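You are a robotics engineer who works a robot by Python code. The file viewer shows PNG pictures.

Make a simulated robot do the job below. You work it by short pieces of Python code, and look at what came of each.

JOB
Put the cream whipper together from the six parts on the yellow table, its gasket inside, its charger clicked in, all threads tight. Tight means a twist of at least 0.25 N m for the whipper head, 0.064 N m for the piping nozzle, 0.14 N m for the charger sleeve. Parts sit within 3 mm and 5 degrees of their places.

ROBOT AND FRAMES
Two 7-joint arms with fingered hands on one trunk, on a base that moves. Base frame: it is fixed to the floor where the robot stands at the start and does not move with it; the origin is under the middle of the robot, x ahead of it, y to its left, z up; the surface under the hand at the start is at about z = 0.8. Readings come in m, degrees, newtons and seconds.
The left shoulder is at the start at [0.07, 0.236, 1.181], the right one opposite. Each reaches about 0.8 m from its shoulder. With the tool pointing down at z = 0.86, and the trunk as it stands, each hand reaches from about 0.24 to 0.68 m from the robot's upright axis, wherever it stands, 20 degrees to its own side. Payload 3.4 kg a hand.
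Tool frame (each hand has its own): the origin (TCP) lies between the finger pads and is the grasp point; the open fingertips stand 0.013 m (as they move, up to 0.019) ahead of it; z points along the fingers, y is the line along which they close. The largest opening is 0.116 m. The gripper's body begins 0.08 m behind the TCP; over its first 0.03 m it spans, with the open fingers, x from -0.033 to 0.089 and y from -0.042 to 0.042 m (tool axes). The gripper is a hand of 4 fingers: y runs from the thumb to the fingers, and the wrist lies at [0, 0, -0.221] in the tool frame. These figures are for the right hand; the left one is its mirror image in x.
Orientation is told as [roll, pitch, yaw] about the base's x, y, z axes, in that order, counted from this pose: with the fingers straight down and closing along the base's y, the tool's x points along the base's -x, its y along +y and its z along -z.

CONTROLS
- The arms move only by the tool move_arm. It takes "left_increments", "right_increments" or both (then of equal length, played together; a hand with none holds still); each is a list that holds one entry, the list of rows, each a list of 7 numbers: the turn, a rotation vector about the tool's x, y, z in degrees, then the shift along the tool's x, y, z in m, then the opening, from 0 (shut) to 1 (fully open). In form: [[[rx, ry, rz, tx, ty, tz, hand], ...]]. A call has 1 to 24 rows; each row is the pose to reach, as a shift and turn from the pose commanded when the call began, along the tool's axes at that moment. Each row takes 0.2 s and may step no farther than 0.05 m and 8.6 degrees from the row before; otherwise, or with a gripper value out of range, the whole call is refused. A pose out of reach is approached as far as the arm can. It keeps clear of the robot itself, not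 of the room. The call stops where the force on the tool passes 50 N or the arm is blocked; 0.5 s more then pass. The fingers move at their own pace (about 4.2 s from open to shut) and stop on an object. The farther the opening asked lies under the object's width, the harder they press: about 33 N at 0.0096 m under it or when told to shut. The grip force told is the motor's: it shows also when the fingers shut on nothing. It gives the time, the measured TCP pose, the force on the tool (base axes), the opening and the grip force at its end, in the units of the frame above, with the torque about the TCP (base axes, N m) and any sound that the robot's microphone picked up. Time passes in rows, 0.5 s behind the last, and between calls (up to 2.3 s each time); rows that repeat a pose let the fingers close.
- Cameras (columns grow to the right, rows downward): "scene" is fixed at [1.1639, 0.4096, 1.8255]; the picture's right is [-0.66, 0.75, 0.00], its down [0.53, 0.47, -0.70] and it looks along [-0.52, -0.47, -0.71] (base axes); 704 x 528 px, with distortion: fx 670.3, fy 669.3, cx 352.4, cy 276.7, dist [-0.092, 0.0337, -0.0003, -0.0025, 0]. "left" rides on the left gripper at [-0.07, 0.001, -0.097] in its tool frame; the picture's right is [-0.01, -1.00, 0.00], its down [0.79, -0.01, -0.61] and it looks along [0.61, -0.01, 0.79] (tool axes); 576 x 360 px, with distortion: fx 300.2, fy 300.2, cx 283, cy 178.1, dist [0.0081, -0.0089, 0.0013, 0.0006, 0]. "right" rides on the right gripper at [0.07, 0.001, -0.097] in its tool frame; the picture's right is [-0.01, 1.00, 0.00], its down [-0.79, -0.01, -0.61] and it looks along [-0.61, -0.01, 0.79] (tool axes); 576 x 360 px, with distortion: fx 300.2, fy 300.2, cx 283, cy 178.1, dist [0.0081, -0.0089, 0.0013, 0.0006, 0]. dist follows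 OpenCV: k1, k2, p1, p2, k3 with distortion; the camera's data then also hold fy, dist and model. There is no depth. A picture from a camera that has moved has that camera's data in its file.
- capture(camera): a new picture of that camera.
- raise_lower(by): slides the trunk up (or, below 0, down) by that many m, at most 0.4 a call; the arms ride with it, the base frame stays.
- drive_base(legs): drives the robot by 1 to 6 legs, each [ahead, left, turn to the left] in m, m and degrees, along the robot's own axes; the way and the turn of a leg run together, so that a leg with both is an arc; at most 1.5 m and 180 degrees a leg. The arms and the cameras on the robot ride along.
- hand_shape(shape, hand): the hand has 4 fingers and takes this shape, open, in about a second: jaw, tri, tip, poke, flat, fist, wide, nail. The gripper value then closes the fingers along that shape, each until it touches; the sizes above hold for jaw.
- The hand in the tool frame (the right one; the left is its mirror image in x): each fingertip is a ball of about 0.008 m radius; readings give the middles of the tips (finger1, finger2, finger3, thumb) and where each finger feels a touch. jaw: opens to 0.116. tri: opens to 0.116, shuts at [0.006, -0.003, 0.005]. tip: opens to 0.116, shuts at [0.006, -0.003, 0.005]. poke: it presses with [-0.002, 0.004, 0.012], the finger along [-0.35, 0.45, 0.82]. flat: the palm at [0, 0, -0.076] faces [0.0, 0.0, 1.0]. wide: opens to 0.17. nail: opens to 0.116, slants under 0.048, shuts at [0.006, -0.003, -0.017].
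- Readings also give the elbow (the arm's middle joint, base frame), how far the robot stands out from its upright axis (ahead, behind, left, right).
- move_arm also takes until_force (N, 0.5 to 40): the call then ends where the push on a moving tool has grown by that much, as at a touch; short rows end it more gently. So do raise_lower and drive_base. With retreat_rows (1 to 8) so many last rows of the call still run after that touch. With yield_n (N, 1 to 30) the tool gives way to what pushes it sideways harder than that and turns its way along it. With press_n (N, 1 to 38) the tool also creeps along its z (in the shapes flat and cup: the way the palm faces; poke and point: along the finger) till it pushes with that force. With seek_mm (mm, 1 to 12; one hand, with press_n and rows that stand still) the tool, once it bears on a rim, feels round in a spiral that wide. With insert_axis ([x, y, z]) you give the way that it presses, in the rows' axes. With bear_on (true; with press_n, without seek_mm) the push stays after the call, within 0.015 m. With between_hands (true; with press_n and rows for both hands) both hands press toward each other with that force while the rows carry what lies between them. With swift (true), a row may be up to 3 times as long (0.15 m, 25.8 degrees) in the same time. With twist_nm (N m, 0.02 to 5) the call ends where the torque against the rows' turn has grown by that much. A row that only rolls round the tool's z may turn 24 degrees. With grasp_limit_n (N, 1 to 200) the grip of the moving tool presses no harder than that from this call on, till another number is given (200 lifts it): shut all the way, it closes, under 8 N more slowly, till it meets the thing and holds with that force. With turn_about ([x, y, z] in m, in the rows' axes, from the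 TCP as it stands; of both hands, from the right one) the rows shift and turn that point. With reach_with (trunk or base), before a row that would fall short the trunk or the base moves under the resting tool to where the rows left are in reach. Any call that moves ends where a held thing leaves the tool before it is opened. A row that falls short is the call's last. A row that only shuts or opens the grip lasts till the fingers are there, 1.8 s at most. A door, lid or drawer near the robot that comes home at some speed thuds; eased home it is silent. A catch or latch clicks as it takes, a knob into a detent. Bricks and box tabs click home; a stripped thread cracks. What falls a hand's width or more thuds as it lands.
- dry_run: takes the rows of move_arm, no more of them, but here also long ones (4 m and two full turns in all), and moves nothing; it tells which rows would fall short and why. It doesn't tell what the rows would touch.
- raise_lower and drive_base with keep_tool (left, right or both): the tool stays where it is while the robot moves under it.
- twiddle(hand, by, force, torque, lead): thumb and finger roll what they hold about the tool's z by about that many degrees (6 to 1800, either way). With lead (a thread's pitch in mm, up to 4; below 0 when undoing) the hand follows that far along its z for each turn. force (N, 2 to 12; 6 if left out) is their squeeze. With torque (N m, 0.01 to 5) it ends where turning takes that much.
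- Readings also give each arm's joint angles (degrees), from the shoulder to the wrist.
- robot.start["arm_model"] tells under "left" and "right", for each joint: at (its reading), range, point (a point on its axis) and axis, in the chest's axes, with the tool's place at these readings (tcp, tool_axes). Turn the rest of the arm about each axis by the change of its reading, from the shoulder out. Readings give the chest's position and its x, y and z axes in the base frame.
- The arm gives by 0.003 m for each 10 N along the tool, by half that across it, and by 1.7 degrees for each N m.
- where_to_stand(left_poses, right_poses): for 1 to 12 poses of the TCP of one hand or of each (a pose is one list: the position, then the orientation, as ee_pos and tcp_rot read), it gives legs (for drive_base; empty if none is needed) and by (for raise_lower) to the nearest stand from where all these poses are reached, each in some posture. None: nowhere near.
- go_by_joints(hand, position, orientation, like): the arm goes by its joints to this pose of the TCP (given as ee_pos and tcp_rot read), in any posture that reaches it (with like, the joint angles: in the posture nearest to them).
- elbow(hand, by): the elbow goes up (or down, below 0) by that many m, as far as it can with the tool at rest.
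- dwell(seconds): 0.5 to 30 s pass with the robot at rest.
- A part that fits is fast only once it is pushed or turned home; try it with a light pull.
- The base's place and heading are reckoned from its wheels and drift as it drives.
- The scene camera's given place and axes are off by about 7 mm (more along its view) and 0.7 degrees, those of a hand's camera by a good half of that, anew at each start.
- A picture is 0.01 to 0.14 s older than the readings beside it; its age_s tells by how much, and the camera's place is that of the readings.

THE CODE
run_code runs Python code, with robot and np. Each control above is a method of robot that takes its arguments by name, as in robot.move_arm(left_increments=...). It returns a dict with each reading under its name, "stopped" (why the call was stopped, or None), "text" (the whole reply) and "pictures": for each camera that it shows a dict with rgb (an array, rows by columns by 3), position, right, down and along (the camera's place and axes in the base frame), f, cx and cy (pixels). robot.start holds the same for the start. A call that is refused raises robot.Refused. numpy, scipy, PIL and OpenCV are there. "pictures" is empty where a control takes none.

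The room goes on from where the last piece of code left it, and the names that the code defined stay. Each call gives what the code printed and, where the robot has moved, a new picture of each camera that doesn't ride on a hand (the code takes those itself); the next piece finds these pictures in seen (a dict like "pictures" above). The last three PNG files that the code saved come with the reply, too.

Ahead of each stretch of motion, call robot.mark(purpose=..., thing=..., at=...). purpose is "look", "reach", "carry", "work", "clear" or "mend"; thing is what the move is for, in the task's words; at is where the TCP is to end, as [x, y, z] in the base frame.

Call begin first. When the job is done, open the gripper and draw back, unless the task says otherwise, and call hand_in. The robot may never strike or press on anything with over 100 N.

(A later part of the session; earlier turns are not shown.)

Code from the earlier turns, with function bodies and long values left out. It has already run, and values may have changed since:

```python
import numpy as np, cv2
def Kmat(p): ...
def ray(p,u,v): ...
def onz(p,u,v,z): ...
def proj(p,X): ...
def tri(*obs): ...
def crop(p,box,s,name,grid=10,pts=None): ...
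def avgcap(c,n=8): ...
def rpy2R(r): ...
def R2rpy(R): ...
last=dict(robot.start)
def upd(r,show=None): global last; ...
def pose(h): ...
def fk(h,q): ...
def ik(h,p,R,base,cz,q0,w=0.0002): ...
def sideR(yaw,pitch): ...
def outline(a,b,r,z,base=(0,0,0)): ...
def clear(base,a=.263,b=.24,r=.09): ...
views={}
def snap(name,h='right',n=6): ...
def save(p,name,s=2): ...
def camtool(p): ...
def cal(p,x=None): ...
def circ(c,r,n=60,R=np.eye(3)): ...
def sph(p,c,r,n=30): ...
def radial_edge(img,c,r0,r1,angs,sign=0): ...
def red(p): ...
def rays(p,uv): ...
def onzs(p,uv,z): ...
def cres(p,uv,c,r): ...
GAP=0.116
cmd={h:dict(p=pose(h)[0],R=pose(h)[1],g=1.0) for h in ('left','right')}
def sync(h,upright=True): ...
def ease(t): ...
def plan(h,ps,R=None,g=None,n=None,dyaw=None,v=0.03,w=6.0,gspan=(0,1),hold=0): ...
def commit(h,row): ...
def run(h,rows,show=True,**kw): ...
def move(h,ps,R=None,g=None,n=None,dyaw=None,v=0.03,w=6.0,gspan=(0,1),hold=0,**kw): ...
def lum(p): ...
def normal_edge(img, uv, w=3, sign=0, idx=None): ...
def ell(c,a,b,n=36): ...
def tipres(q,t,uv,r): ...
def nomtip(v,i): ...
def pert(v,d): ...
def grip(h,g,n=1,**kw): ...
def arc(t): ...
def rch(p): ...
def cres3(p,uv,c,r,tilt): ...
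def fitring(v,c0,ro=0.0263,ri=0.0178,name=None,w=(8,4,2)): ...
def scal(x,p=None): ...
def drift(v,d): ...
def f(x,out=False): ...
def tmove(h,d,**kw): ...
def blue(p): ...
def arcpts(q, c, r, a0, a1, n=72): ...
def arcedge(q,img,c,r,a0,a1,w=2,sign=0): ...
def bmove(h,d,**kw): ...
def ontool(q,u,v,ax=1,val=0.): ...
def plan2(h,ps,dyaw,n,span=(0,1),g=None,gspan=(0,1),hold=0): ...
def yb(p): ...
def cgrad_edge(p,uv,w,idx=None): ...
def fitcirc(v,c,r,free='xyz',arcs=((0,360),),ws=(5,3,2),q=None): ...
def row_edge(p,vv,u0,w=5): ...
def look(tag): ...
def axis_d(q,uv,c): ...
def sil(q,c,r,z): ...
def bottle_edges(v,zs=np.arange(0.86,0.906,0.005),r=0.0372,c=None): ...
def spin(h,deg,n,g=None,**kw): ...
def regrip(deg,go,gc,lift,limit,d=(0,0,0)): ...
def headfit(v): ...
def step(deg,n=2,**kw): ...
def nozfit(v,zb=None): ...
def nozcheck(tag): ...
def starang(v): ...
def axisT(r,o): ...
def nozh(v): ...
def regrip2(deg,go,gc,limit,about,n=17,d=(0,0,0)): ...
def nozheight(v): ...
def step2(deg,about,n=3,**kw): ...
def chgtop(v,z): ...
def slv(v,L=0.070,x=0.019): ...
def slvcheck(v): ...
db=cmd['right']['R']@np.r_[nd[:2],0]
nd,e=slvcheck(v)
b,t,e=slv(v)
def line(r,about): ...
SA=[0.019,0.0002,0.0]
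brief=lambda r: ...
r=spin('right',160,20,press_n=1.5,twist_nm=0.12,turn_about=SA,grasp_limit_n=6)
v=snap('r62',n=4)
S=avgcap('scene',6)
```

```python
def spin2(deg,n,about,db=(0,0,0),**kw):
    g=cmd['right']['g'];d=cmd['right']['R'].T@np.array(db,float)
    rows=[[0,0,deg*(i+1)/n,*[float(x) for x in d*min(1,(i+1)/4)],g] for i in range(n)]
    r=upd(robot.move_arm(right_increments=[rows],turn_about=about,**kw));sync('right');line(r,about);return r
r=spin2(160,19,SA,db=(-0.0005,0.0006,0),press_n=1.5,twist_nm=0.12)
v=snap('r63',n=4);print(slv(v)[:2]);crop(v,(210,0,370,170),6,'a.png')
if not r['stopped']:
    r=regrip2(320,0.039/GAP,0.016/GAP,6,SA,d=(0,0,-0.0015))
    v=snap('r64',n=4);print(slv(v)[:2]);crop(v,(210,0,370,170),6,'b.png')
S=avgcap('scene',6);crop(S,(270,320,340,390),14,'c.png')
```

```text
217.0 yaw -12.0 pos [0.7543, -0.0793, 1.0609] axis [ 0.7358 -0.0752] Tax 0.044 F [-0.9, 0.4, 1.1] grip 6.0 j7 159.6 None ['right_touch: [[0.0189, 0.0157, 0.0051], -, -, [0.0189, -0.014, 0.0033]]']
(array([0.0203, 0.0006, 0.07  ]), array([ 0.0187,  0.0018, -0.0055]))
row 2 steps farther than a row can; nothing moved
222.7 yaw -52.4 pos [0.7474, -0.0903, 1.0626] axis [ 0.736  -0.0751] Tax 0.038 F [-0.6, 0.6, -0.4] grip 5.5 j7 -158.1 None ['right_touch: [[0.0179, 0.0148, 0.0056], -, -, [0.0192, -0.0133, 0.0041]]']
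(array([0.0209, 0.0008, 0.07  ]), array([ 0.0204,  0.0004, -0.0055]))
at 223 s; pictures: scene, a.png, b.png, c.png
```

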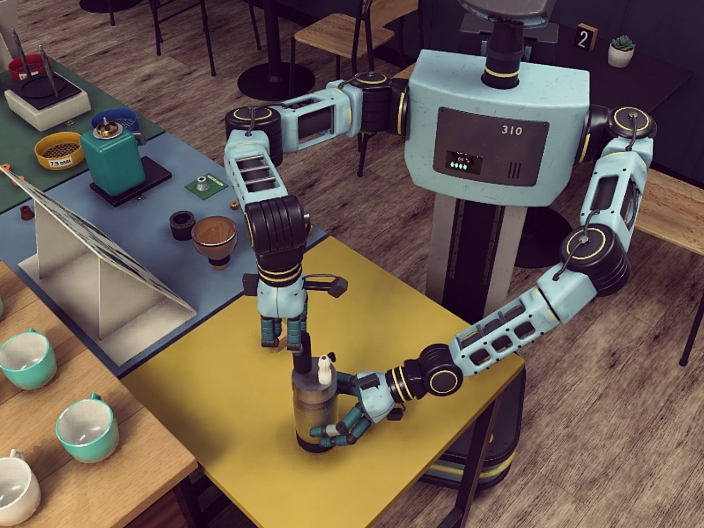

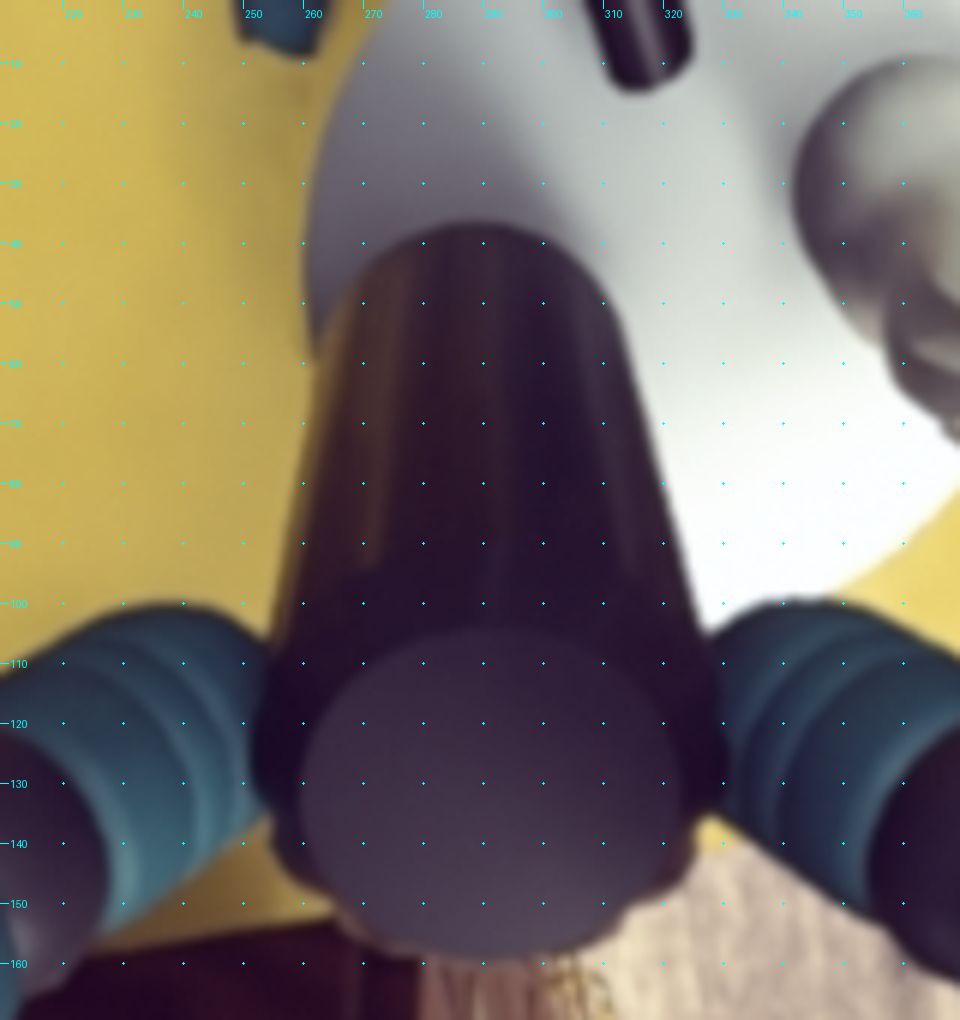

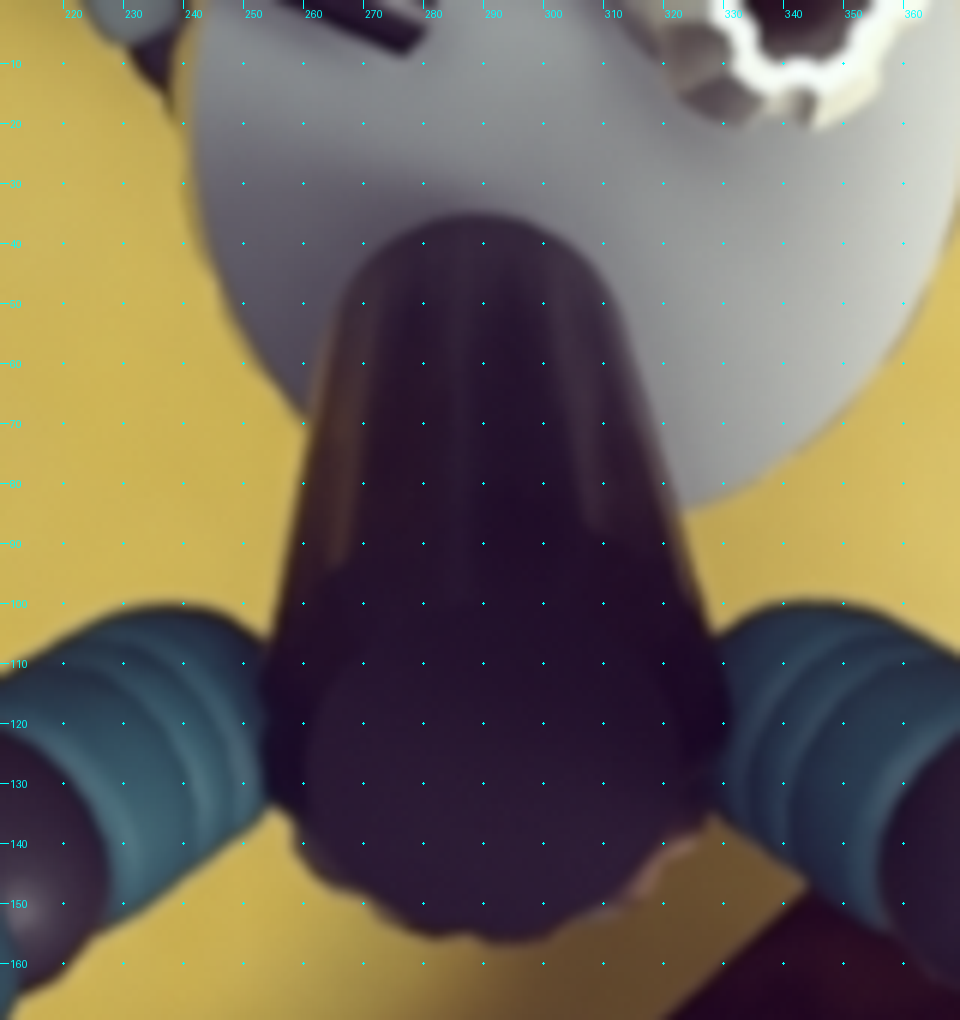

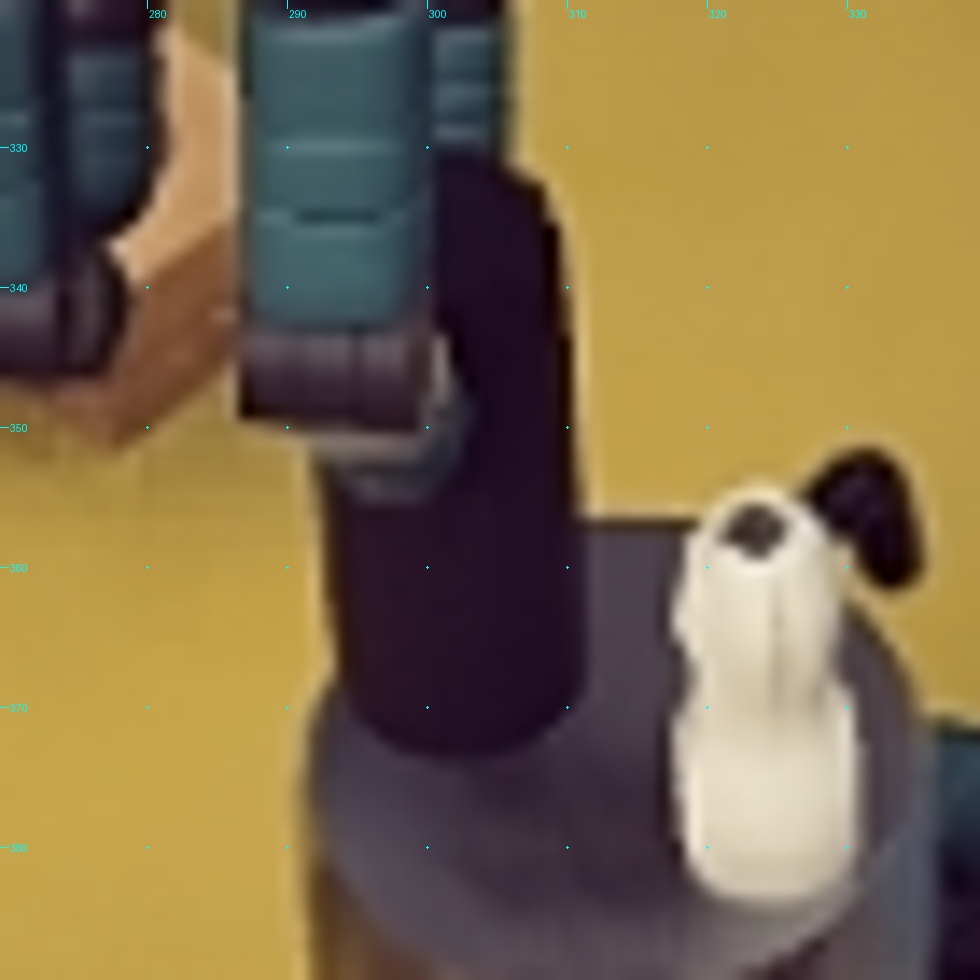

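```python
def ribs(v):
    L=v['rgb'].astype(float).mean(2)[70:88,272:307].mean(0);L=L-np.polyval(np.polyfit(np.arange(35),L,2),np.arange(35))
    return round(float(np.angle(np.sum(L*np.hanning(35)*np.exp(2j*np.pi*(np.arange(35)-17)/19.5)))/2/np.pi*19.5+289),1)
print([ribs(views[n]) for n in ('r61','r62','r63','r64')])
SA=[0.0195,0.0003,0.0]
for k in range(2):
    r=spin2(160,19,SA,press_n=1.5,twist_nm=0.1)
    v=snap('r%d'%(65+k),n=4);print(slv(v)[0],ribs(v));crop(v,(210,0,370,170),6,'ab'[k]+'.png')
    if r['stopped'] or abs(ribs(v)-ribs(views['r64']))>4: break
S=avgcap('scene',6);crop(S,(270,320,340,390),14,'c.png')
```

```text
[293.4, 291.1, 292.1, 285.7]
227.1 yaw 148.0 pos [0.7188, -0.064, 1.0606] axis [ 0.7352 -0.0746] Tax 0.053 F [-1.0, 1.1, 0.6] grip 6.2 j7 8.1 None ['right_touch: [[0.0177, 0.0146, 0.0044], -, -, [0.0179, -0.0141, 0.0037]]']
[0.0211 0.0004 0.07  ] 284.4
231.4 yaw -11.8 pos [0.7547, -0.0791, 1.0604] axis [ 0.7357 -0.0748] Tax 0.02 F [0.1, 0.5, 1.4] grip 6.0 j7 159.8 None ['right_touch: [[0.0178, 0.0148, 0.004], -, -, [0.0197, -0.0119, 0.0037]]']
[0.0206 0.0005 0.07  ] 284.5
at 231 s; pictures: scene, a.png, b.png, c.png
```

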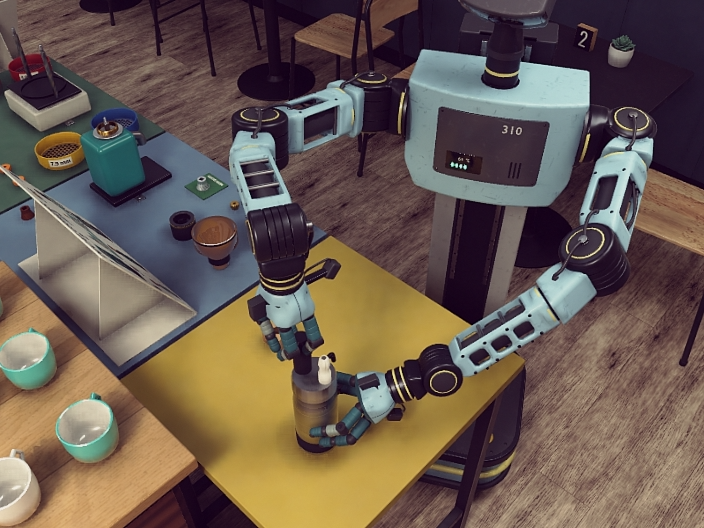

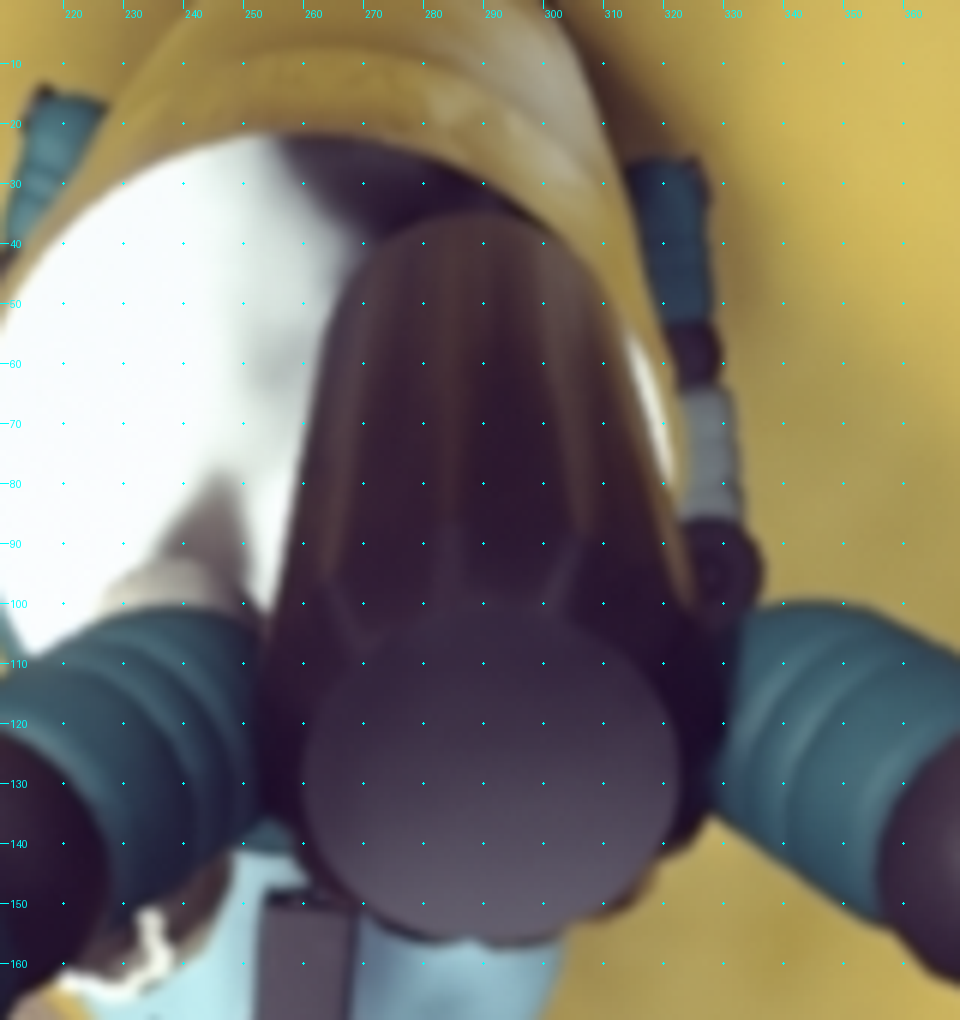

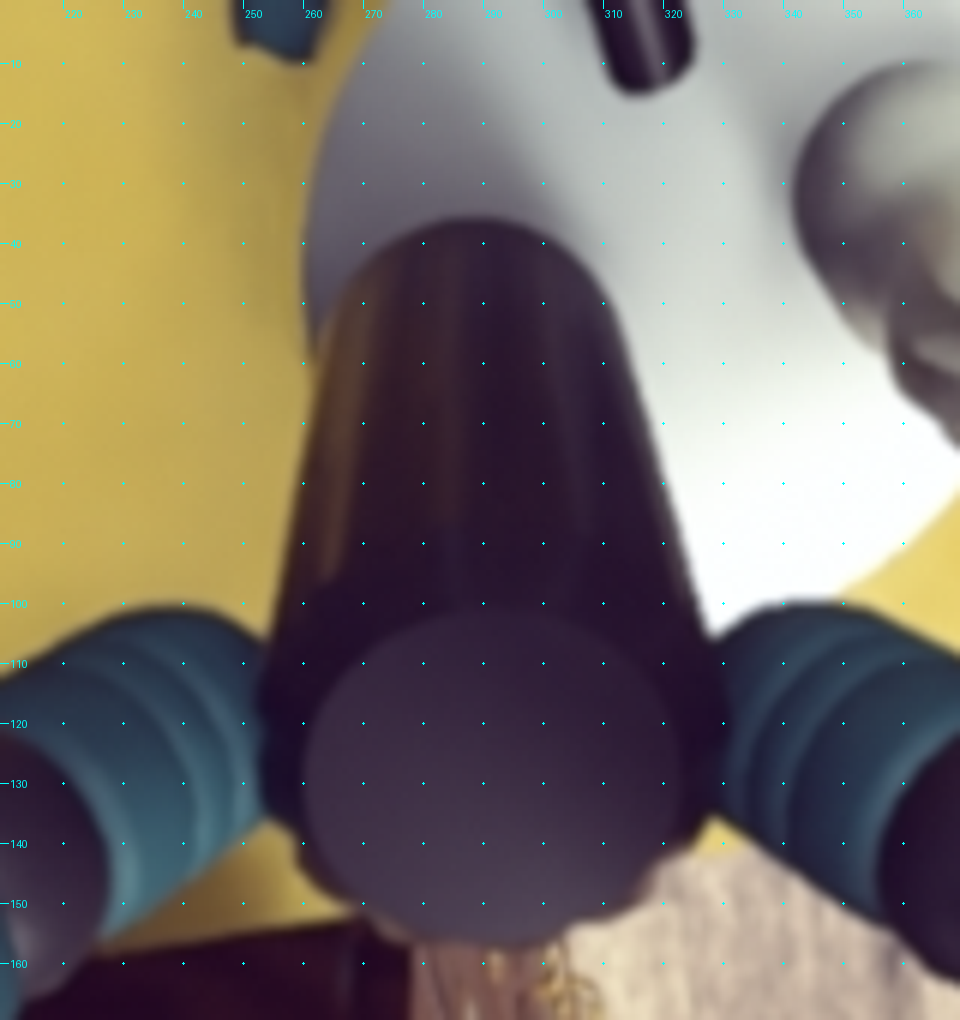

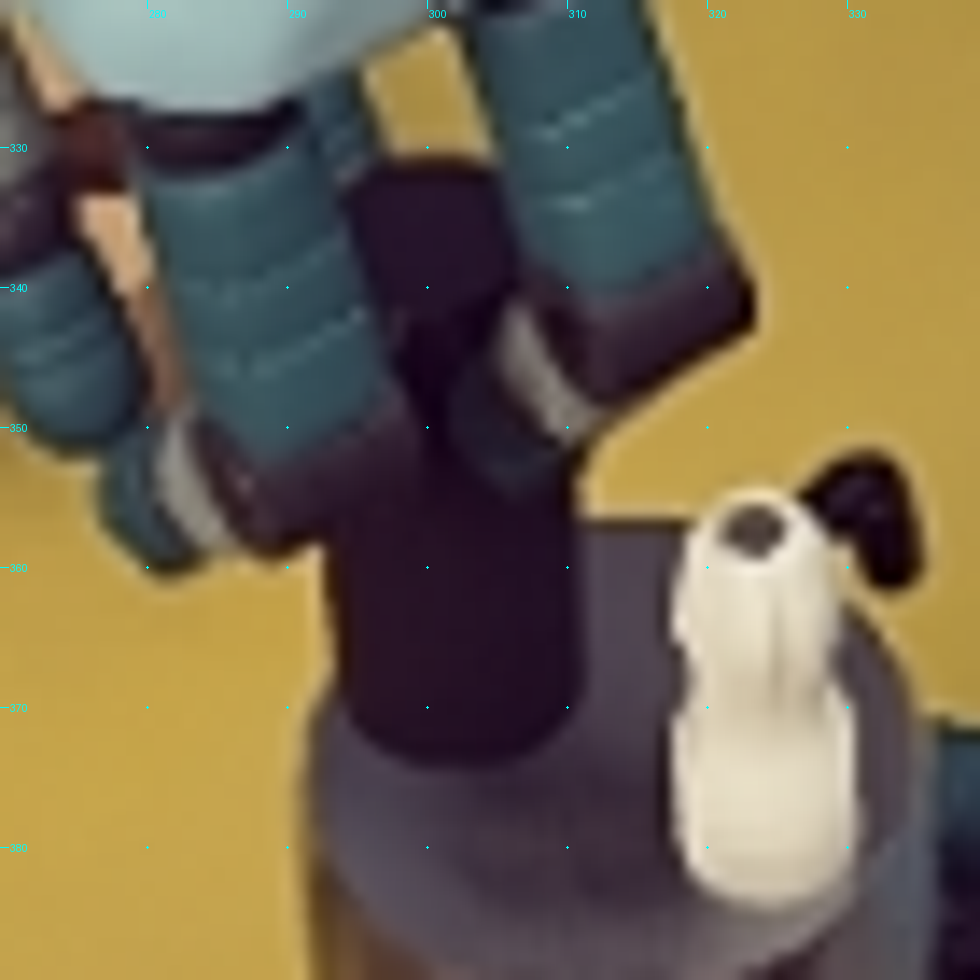

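```python
def regrip3(deg,go,gc,limit,about,n=17,d=(0,0,0),bump=0.004):
    rows=[[0,0,0,0,0,0,go]]+[[0,0,-deg*(0.6*(i/n)+0.4*(3*(i/n)**2-2*(i/n)**3)),*(np.array(d)*i/n-[0,0,bump*min(1,1.5*np.sin(np.pi*i/n))]),go] for i in range(1,n+1)]
    rows.append(rows[-1][:6]+[gc]);rows=[[float(x) for x in row] for row in rows]
    r=upd(robot.move_arm(right_increments=[rows],grasp_limit_n=limit,turn_about=about,swift=True));sync('right');cmd['right']['g']=gc;line(r,about);return r
def stroke(tag,limit=8):
    r=regrip3(320,0.039/GAP,0.014/GAP,limit,SA,d=(0.0003,0.0003,0))
    v0=snap(tag+'a',n=4);b=slv(v0)[0];print(b,ribs(v0));crop(v0,(210,0,370,170),6,'a.png')
    if r['stopped'] or abs(b[0]-0.02)>0.0025: return
    for k in range(2):
        r=spin2(160,20,SA,press_n=1.5,twist_nm=0.1)
        v=snap(tag+'bc'[k],n=4);print(slv(v)[0],ribs(v));crop(v,(210,0,370,170),6,'b.png')
        if r['stopped'] or abs((ribs(v)-ribs(v0)+9.75)%19.5-9.75)>4 or axisT(r,SA)>0.085: break
    S=avgcap('scene',6);crop(S,(270,320,340,390),14,'c.png')
stroke('r67')
```

```text
237.2 yaw -52.1 pos [0.7473, -0.0888, 1.0596] axis [ 0.7356 -0.0732] Tax -0.021 F [1.6, -0.5, 0.5] grip 8.2 j7 -158.0 None ['right_touch: [[0.0177, 0.0149, 0.0047], -, -, [0.0196, -0.0143, 0.0044]]']
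[0.0195 0.0008 0.07  ] 297.9
241.8 yaw 148.3 pos [0.719, -0.0653, 1.0589] axis [ 0.7354 -0.0758] Tax 0.074 F [1.0, -0.3, 0.8] grip 8.2 j7 8.4 None ['right_touch: [[0.0186, 0.0144, 0.0044], -, -, [0.0199, -0.0142, 0.0043]]']
[0.0204 0.0004 0.07  ] 296.2
246.5 yaw -12.0 pos [0.7539, -0.0784, 1.058] axis [ 0.7349 -0.0741] Tax -0.043 F [1.0, 1.2, -0.4] grip 8.4 j7 160.3 None ['right_touch: [[0.0187, 0.0146, 0.0054], -, -, [0.0188, -0.0134, 0.0027]]']
[0.0194 0.0003 0.07  ] 295.5
at 246 s; pictures: scene, a.png, b.png, c.png
```

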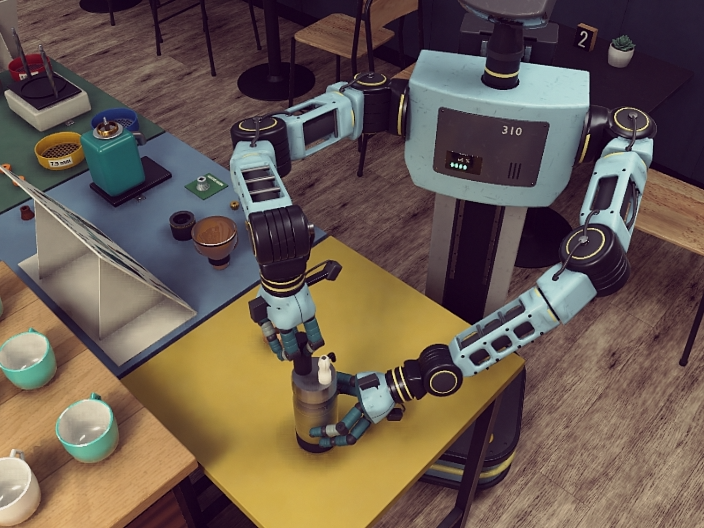

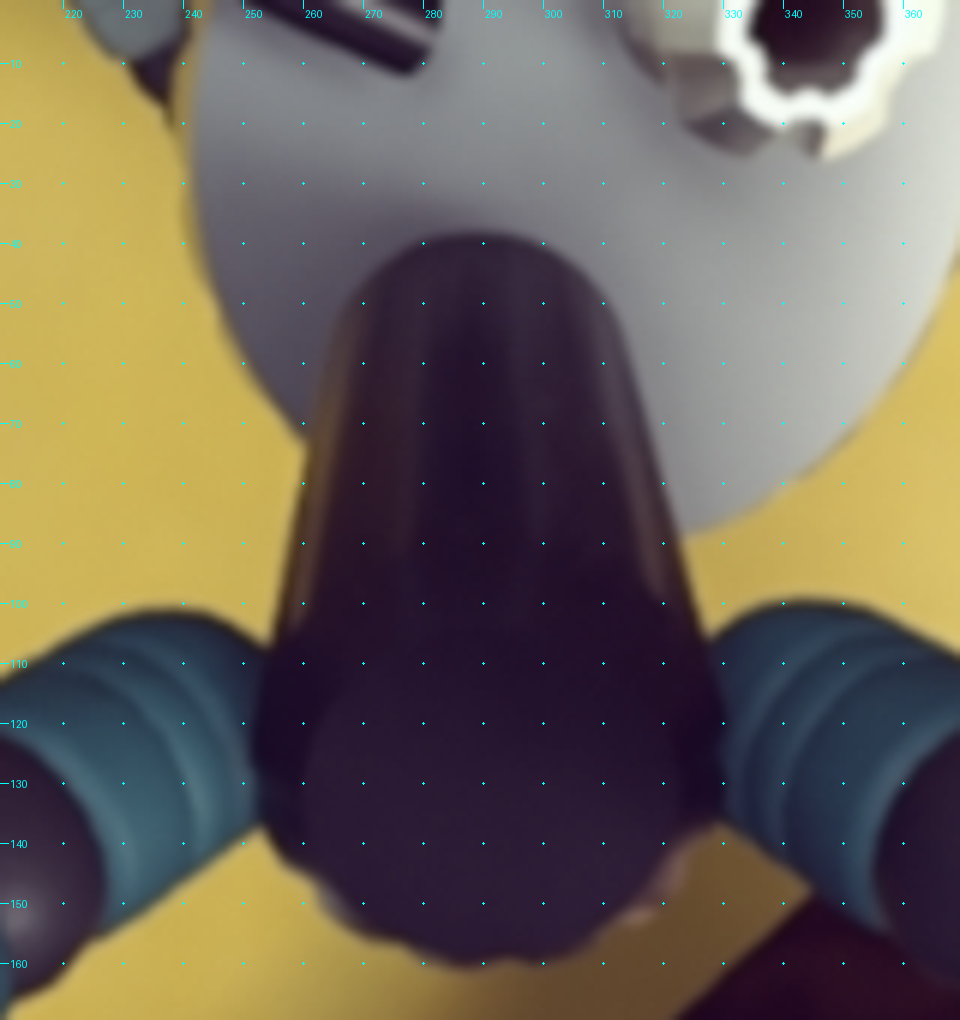

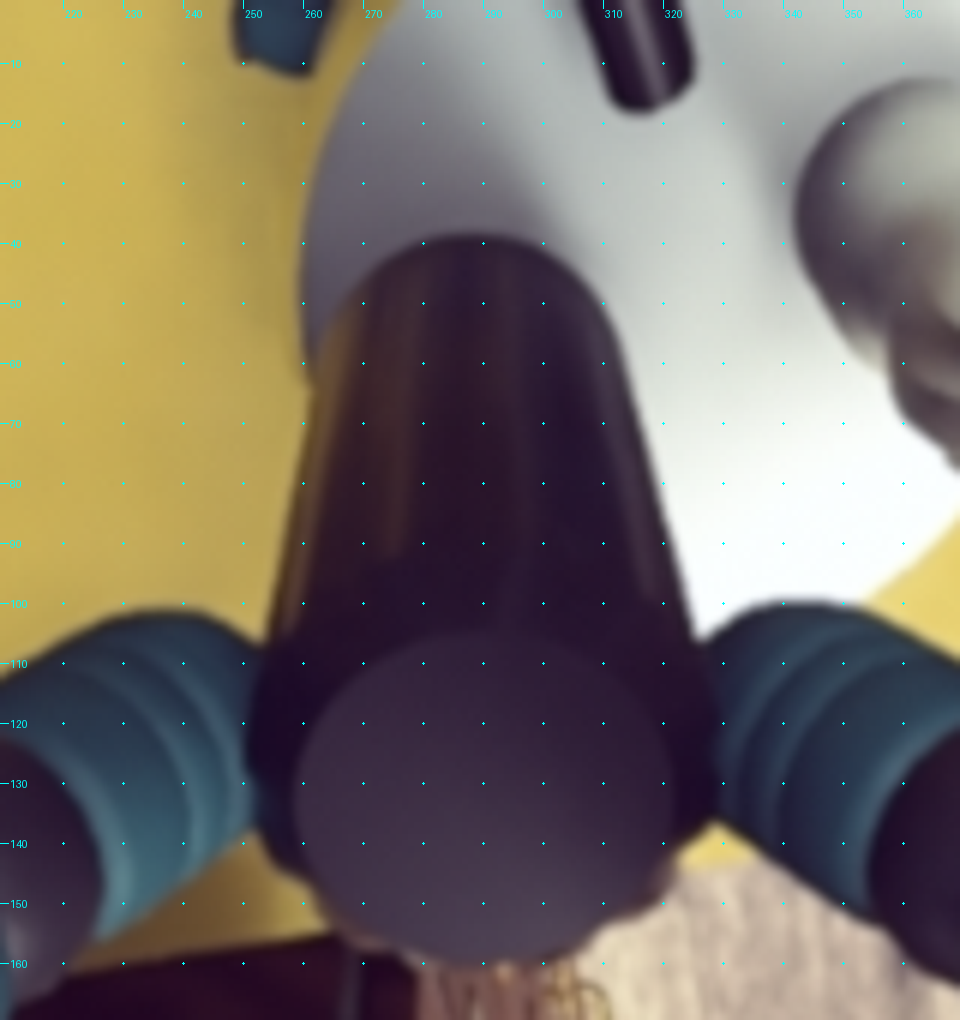

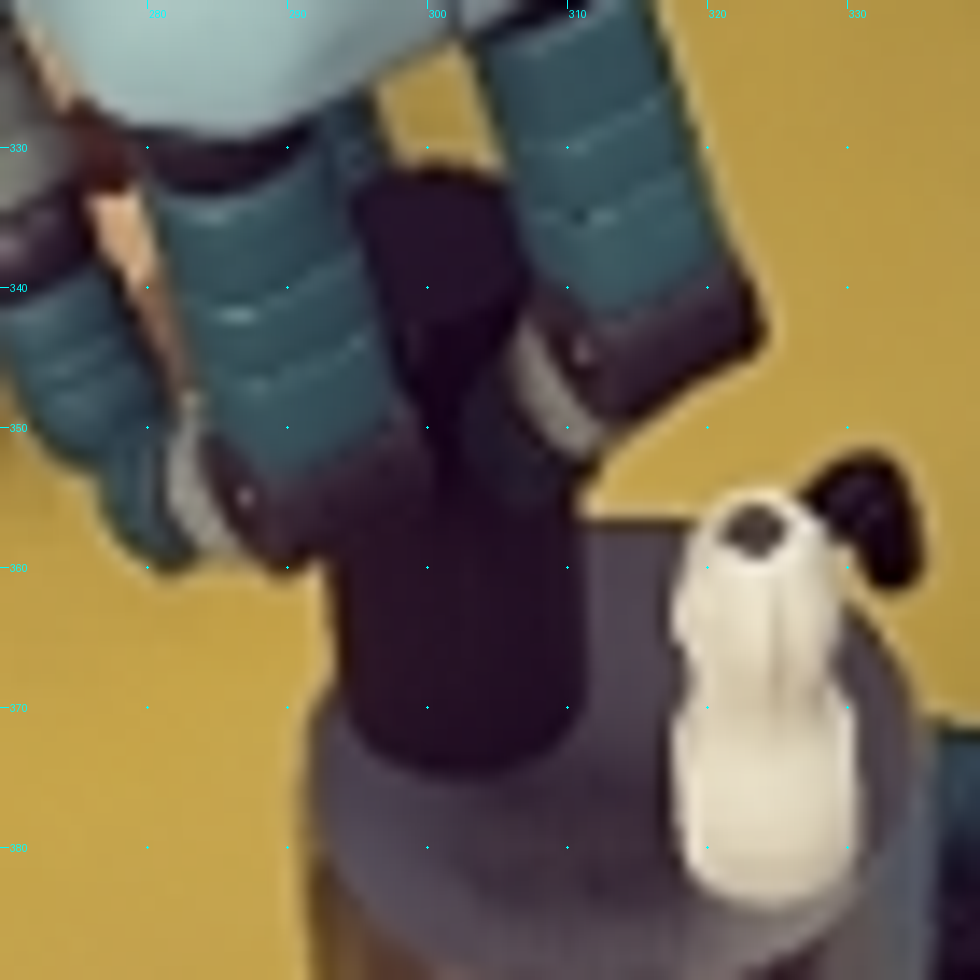

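```python
r=regrip3(280,0.039/GAP,0.014/GAP,9,SA,n=15,d=(0.0,0.0,-0.001))
v0=snap('r68a',n=4);b=slv(v0)[0];print(b,ribs(v0));crop(v0,(210,0,370,170),6,'a.png')
if not r['stopped'] and abs(b[0]-0.02)<0.0025:
    for k in range(2):
        r=spin2(135,20,SA,press_n=1.5,twist_nm=0.1)
        v=snap('r68'+'bc'[k],n=4);print(slv(v)[0],ribs(v));crop(v,(210,0,370,170),6,'b.png')
        if r['stopped'] or abs((ribs(v)-ribs(v0)+9.75)%19.5-9.75)>4 or axisT(r,SA)>0.085: break
S=avgcap('scene',6);crop(S,(270,320,340,390),14,'c.png')
```

```text
251.4 yaw -91.9 pos [0.7347, -0.0945, 1.0589] axis [ 0.7356 -0.075 ] Tax -0.024 F [0.8, -0.3, 0.1] grip 9.0 j7 -115.3 None ['right_touch: [[0.0201, 0.0154, 0.0054], -, -, [0.0203, -0.0145, 0.0027]]']
[0.0217 0.0005 0.07  ] 284.5
255.9 yaw 147.7 pos [0.7185, -0.0624, 1.0584] axis [ 0.7348 -0.0731] Tax 0.114 F [-1.4, 0.7, 0.1] grip 9.2 j7 8.8 stopped in row 19 (right hand): the torque grew by the amount asked; the commanded pose is now the measured one ['right_touch: [[0.0202, 0.0135, 0.0039], -, -, [0.02, -0.0145, 0.0037]]']
[ 0.0191 -0.0014  0.07  ] 294.9
at 256 s; pictures: scene, a.png, b.png, c.png
```

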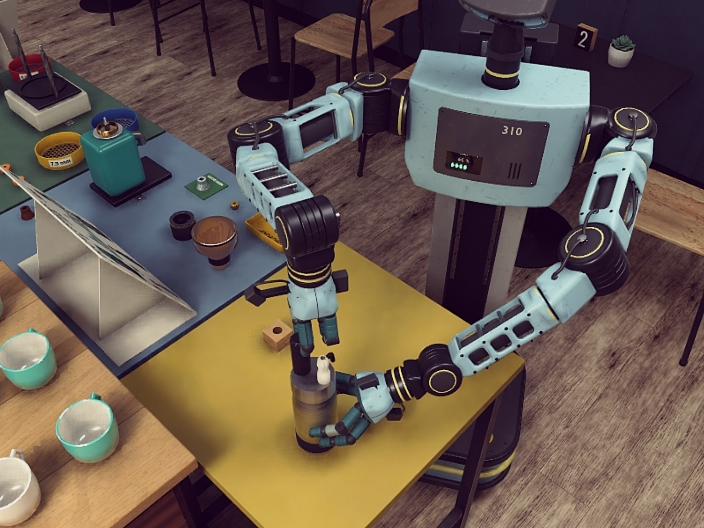

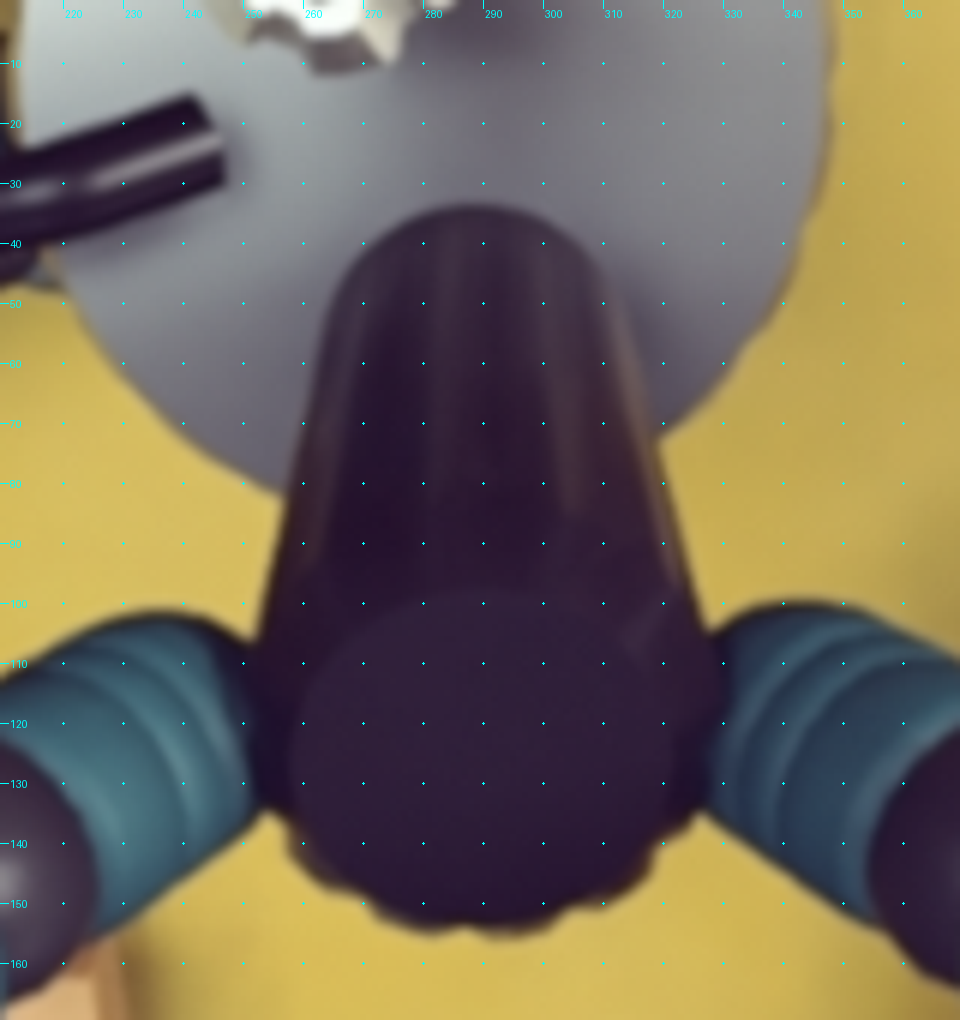

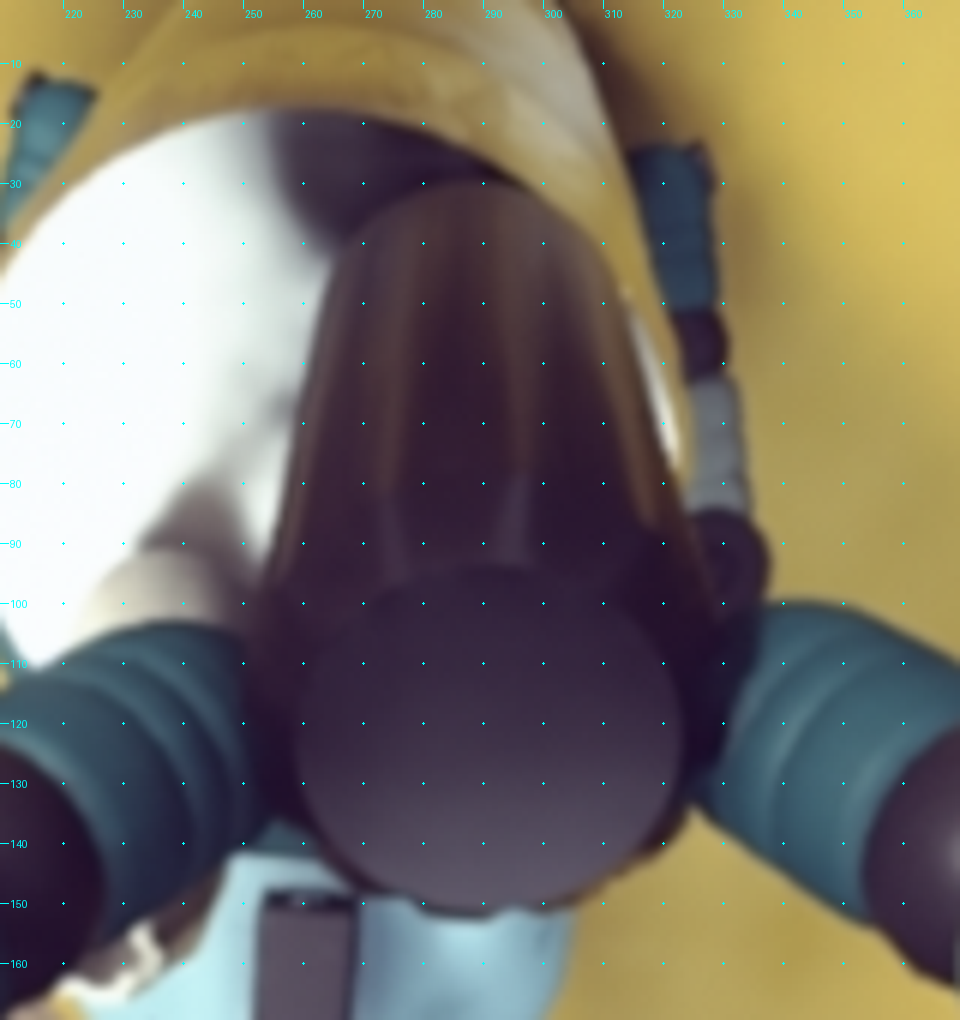

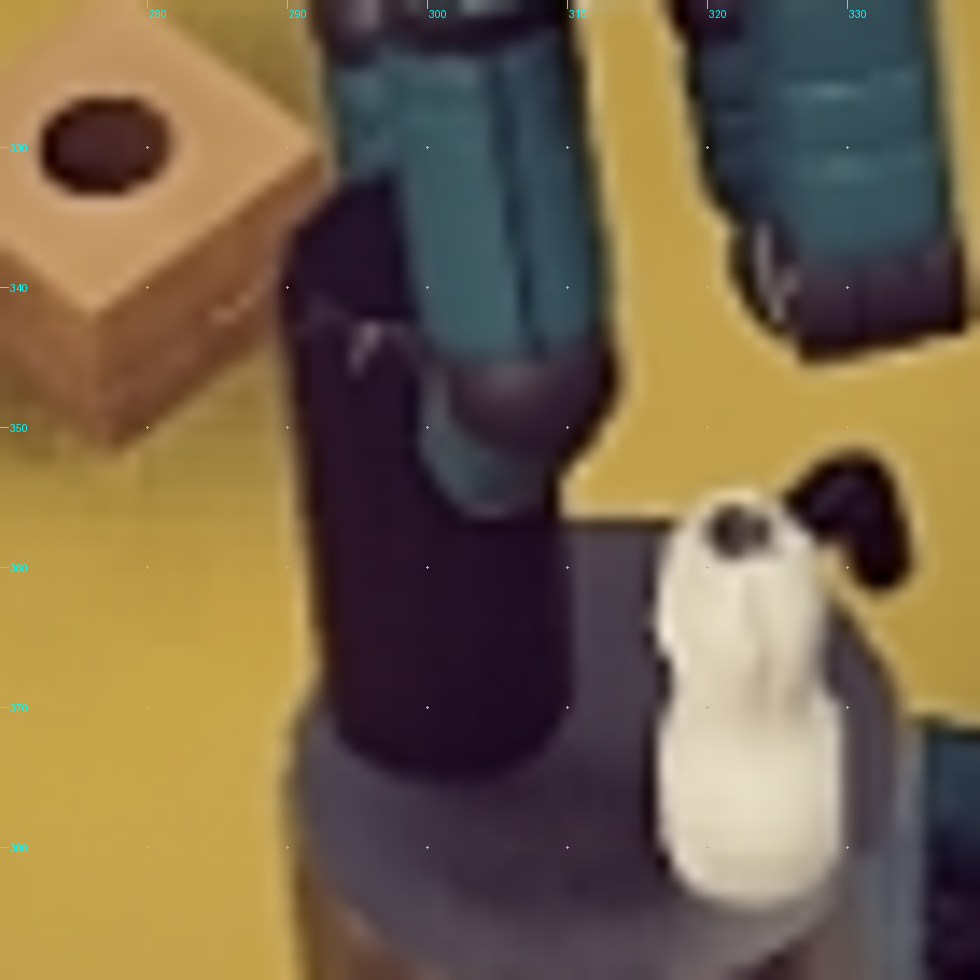

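```python
import inspect
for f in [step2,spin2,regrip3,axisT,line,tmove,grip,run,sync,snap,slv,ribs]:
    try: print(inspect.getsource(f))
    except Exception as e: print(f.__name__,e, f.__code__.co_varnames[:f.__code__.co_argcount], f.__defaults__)
print(cmd)
print(pose('right'))
v=snap('cur',h='right')
print(type(v))
```

```text
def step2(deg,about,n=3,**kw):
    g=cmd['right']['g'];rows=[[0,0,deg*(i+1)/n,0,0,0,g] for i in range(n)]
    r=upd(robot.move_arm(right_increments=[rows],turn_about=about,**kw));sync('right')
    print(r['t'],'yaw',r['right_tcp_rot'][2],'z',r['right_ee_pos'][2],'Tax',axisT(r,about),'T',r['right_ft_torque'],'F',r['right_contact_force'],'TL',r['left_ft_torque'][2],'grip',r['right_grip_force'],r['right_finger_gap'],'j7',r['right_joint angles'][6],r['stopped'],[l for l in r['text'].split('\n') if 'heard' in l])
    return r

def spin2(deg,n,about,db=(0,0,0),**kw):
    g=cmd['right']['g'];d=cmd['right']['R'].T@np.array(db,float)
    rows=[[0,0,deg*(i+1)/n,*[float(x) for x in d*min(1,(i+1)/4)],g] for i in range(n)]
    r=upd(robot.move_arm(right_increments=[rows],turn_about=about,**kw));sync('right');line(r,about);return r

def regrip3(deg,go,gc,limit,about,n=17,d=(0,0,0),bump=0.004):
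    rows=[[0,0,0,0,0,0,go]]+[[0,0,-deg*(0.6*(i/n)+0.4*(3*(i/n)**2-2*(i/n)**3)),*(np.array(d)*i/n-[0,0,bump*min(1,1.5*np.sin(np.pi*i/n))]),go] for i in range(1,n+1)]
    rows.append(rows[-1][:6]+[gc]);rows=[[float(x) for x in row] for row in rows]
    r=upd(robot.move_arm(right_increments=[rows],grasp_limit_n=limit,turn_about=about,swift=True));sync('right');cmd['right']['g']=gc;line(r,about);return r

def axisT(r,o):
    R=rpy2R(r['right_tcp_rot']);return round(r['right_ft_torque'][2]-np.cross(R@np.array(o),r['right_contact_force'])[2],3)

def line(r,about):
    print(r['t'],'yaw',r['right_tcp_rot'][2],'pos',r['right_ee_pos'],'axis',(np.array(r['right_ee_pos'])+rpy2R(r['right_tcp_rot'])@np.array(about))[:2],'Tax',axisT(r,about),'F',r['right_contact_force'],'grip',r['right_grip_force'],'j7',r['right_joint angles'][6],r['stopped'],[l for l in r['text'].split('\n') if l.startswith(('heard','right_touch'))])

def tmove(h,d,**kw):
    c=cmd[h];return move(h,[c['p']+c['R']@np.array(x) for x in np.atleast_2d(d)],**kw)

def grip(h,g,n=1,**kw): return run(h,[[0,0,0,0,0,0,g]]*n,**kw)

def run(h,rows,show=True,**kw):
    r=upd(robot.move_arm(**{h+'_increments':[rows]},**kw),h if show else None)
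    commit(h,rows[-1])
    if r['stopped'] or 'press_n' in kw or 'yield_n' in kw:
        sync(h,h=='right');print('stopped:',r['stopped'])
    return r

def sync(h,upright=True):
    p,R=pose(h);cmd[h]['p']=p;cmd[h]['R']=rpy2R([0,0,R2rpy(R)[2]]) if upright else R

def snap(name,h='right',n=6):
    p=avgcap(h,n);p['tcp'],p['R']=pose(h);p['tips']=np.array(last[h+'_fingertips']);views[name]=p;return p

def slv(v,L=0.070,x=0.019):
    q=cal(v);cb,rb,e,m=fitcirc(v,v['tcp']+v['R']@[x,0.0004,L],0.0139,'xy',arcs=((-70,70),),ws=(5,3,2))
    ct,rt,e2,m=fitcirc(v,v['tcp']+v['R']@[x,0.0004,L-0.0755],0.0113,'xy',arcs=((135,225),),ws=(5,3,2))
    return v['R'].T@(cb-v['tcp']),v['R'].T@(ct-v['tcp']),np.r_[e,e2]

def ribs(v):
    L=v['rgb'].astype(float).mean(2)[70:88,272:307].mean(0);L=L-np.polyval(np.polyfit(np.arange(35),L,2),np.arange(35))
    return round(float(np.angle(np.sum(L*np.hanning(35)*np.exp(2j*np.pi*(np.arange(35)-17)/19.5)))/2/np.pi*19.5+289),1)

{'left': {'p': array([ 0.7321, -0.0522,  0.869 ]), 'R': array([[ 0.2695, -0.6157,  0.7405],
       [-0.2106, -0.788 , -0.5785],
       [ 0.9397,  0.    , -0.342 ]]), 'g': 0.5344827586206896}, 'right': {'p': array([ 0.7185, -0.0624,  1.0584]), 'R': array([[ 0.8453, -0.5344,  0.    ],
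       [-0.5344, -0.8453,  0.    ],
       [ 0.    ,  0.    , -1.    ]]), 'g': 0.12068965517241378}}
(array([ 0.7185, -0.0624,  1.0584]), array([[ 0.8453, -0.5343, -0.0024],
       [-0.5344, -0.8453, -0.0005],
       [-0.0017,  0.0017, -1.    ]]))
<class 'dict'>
at 256 s; pictures: none, as the robot has not moved
```

```python
crop(v,(210,0,370,170),5,'a.png')
l=snap('curL',h='left');save(l,'b.png')
s=avgcap('scene',6);crop(s,(250,280,380,440),6,'c.png')
print(last['text'])
```

```text
t: 255.9
left_ee_pos: [0.7308, -0.0538, 0.8691]
left_tcp_rot: [-0.6, 68.0, 141.1]
left_contact_force: [2.0, 0.9, 0.6]
left_ft_torque: [0.09, 0.05, -0.02]
left_finger_gap: 0.0657
left_grip_force: 12.6
left_shape: jaw
left_fingertips: [[-0.0191, 0.0416, 0.0044], [0.0192, 0.0413, 0.005], [0.0193, -0.0403, 0.0045], [-0.0177, -0.0415, 0.0049]]
left_touch: [[-0.0186, 0.0355, 0.005], [0.018, 0.0369, -0.0001], [0.0184, -0.0346, 0.0037], [-0.0179, -0.0368, 0.0059]]
left_joint angles: [80.2, -3.1, -123.8, 57.4, -102.5, -12.2, 110.0]
left_elbow: [0.3362, 0.189, 1.1161]
right_ee_pos: [0.7185, -0.0624, 1.0584]
right_tcp_rot: [0.1, -0.1, 147.7]
right_contact_force: [-1.4, 0.7, 0.1]
right_ft_torque: [0.03, -0.01, 0.11]
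right_finger_gap: 0.0224
right_grip_force: 9.2
right_shape: tri
right_fingertips: [[0.0188, 0.0201, 0.0045], [-0.0193, 0.007, 0.0], [-0.0184, -0.0076, 0.0005], [0.0177, -0.0184, 0.004]]
right_touch: [[0.0202, 0.0135, 0.0039], -, -, [0.02, -0.0145, 0.0037]]
right_joint angles: [94.2, 34.1, -77.3, 73.2, -90.9, 105.2, 8.8]
right_elbow: [0.5737, -0.3196, 1.204]
right joints allow a turn about the tool's z of: [160.0, -180.0]
trunk travel left (down, up): [-0.684, 0.256]
robot x, y, heading: [0.1295, -0.137, 27.1]
stands out: [0.626, 0.263, 0.297, 0.438]
chest position: [0.1304, -0.1353, 1.1762]
chest axes: [[0.89, 0.4559, -0.0035], [-0.4559, 0.8901, 0.0007], [0.0034, 0.001, 1.0]]
stopped in row 19 (right hand): the torque grew by the amount asked; the commanded pose is now the measured one
at 256 s; pictures: a.png, b.png, c.png
```

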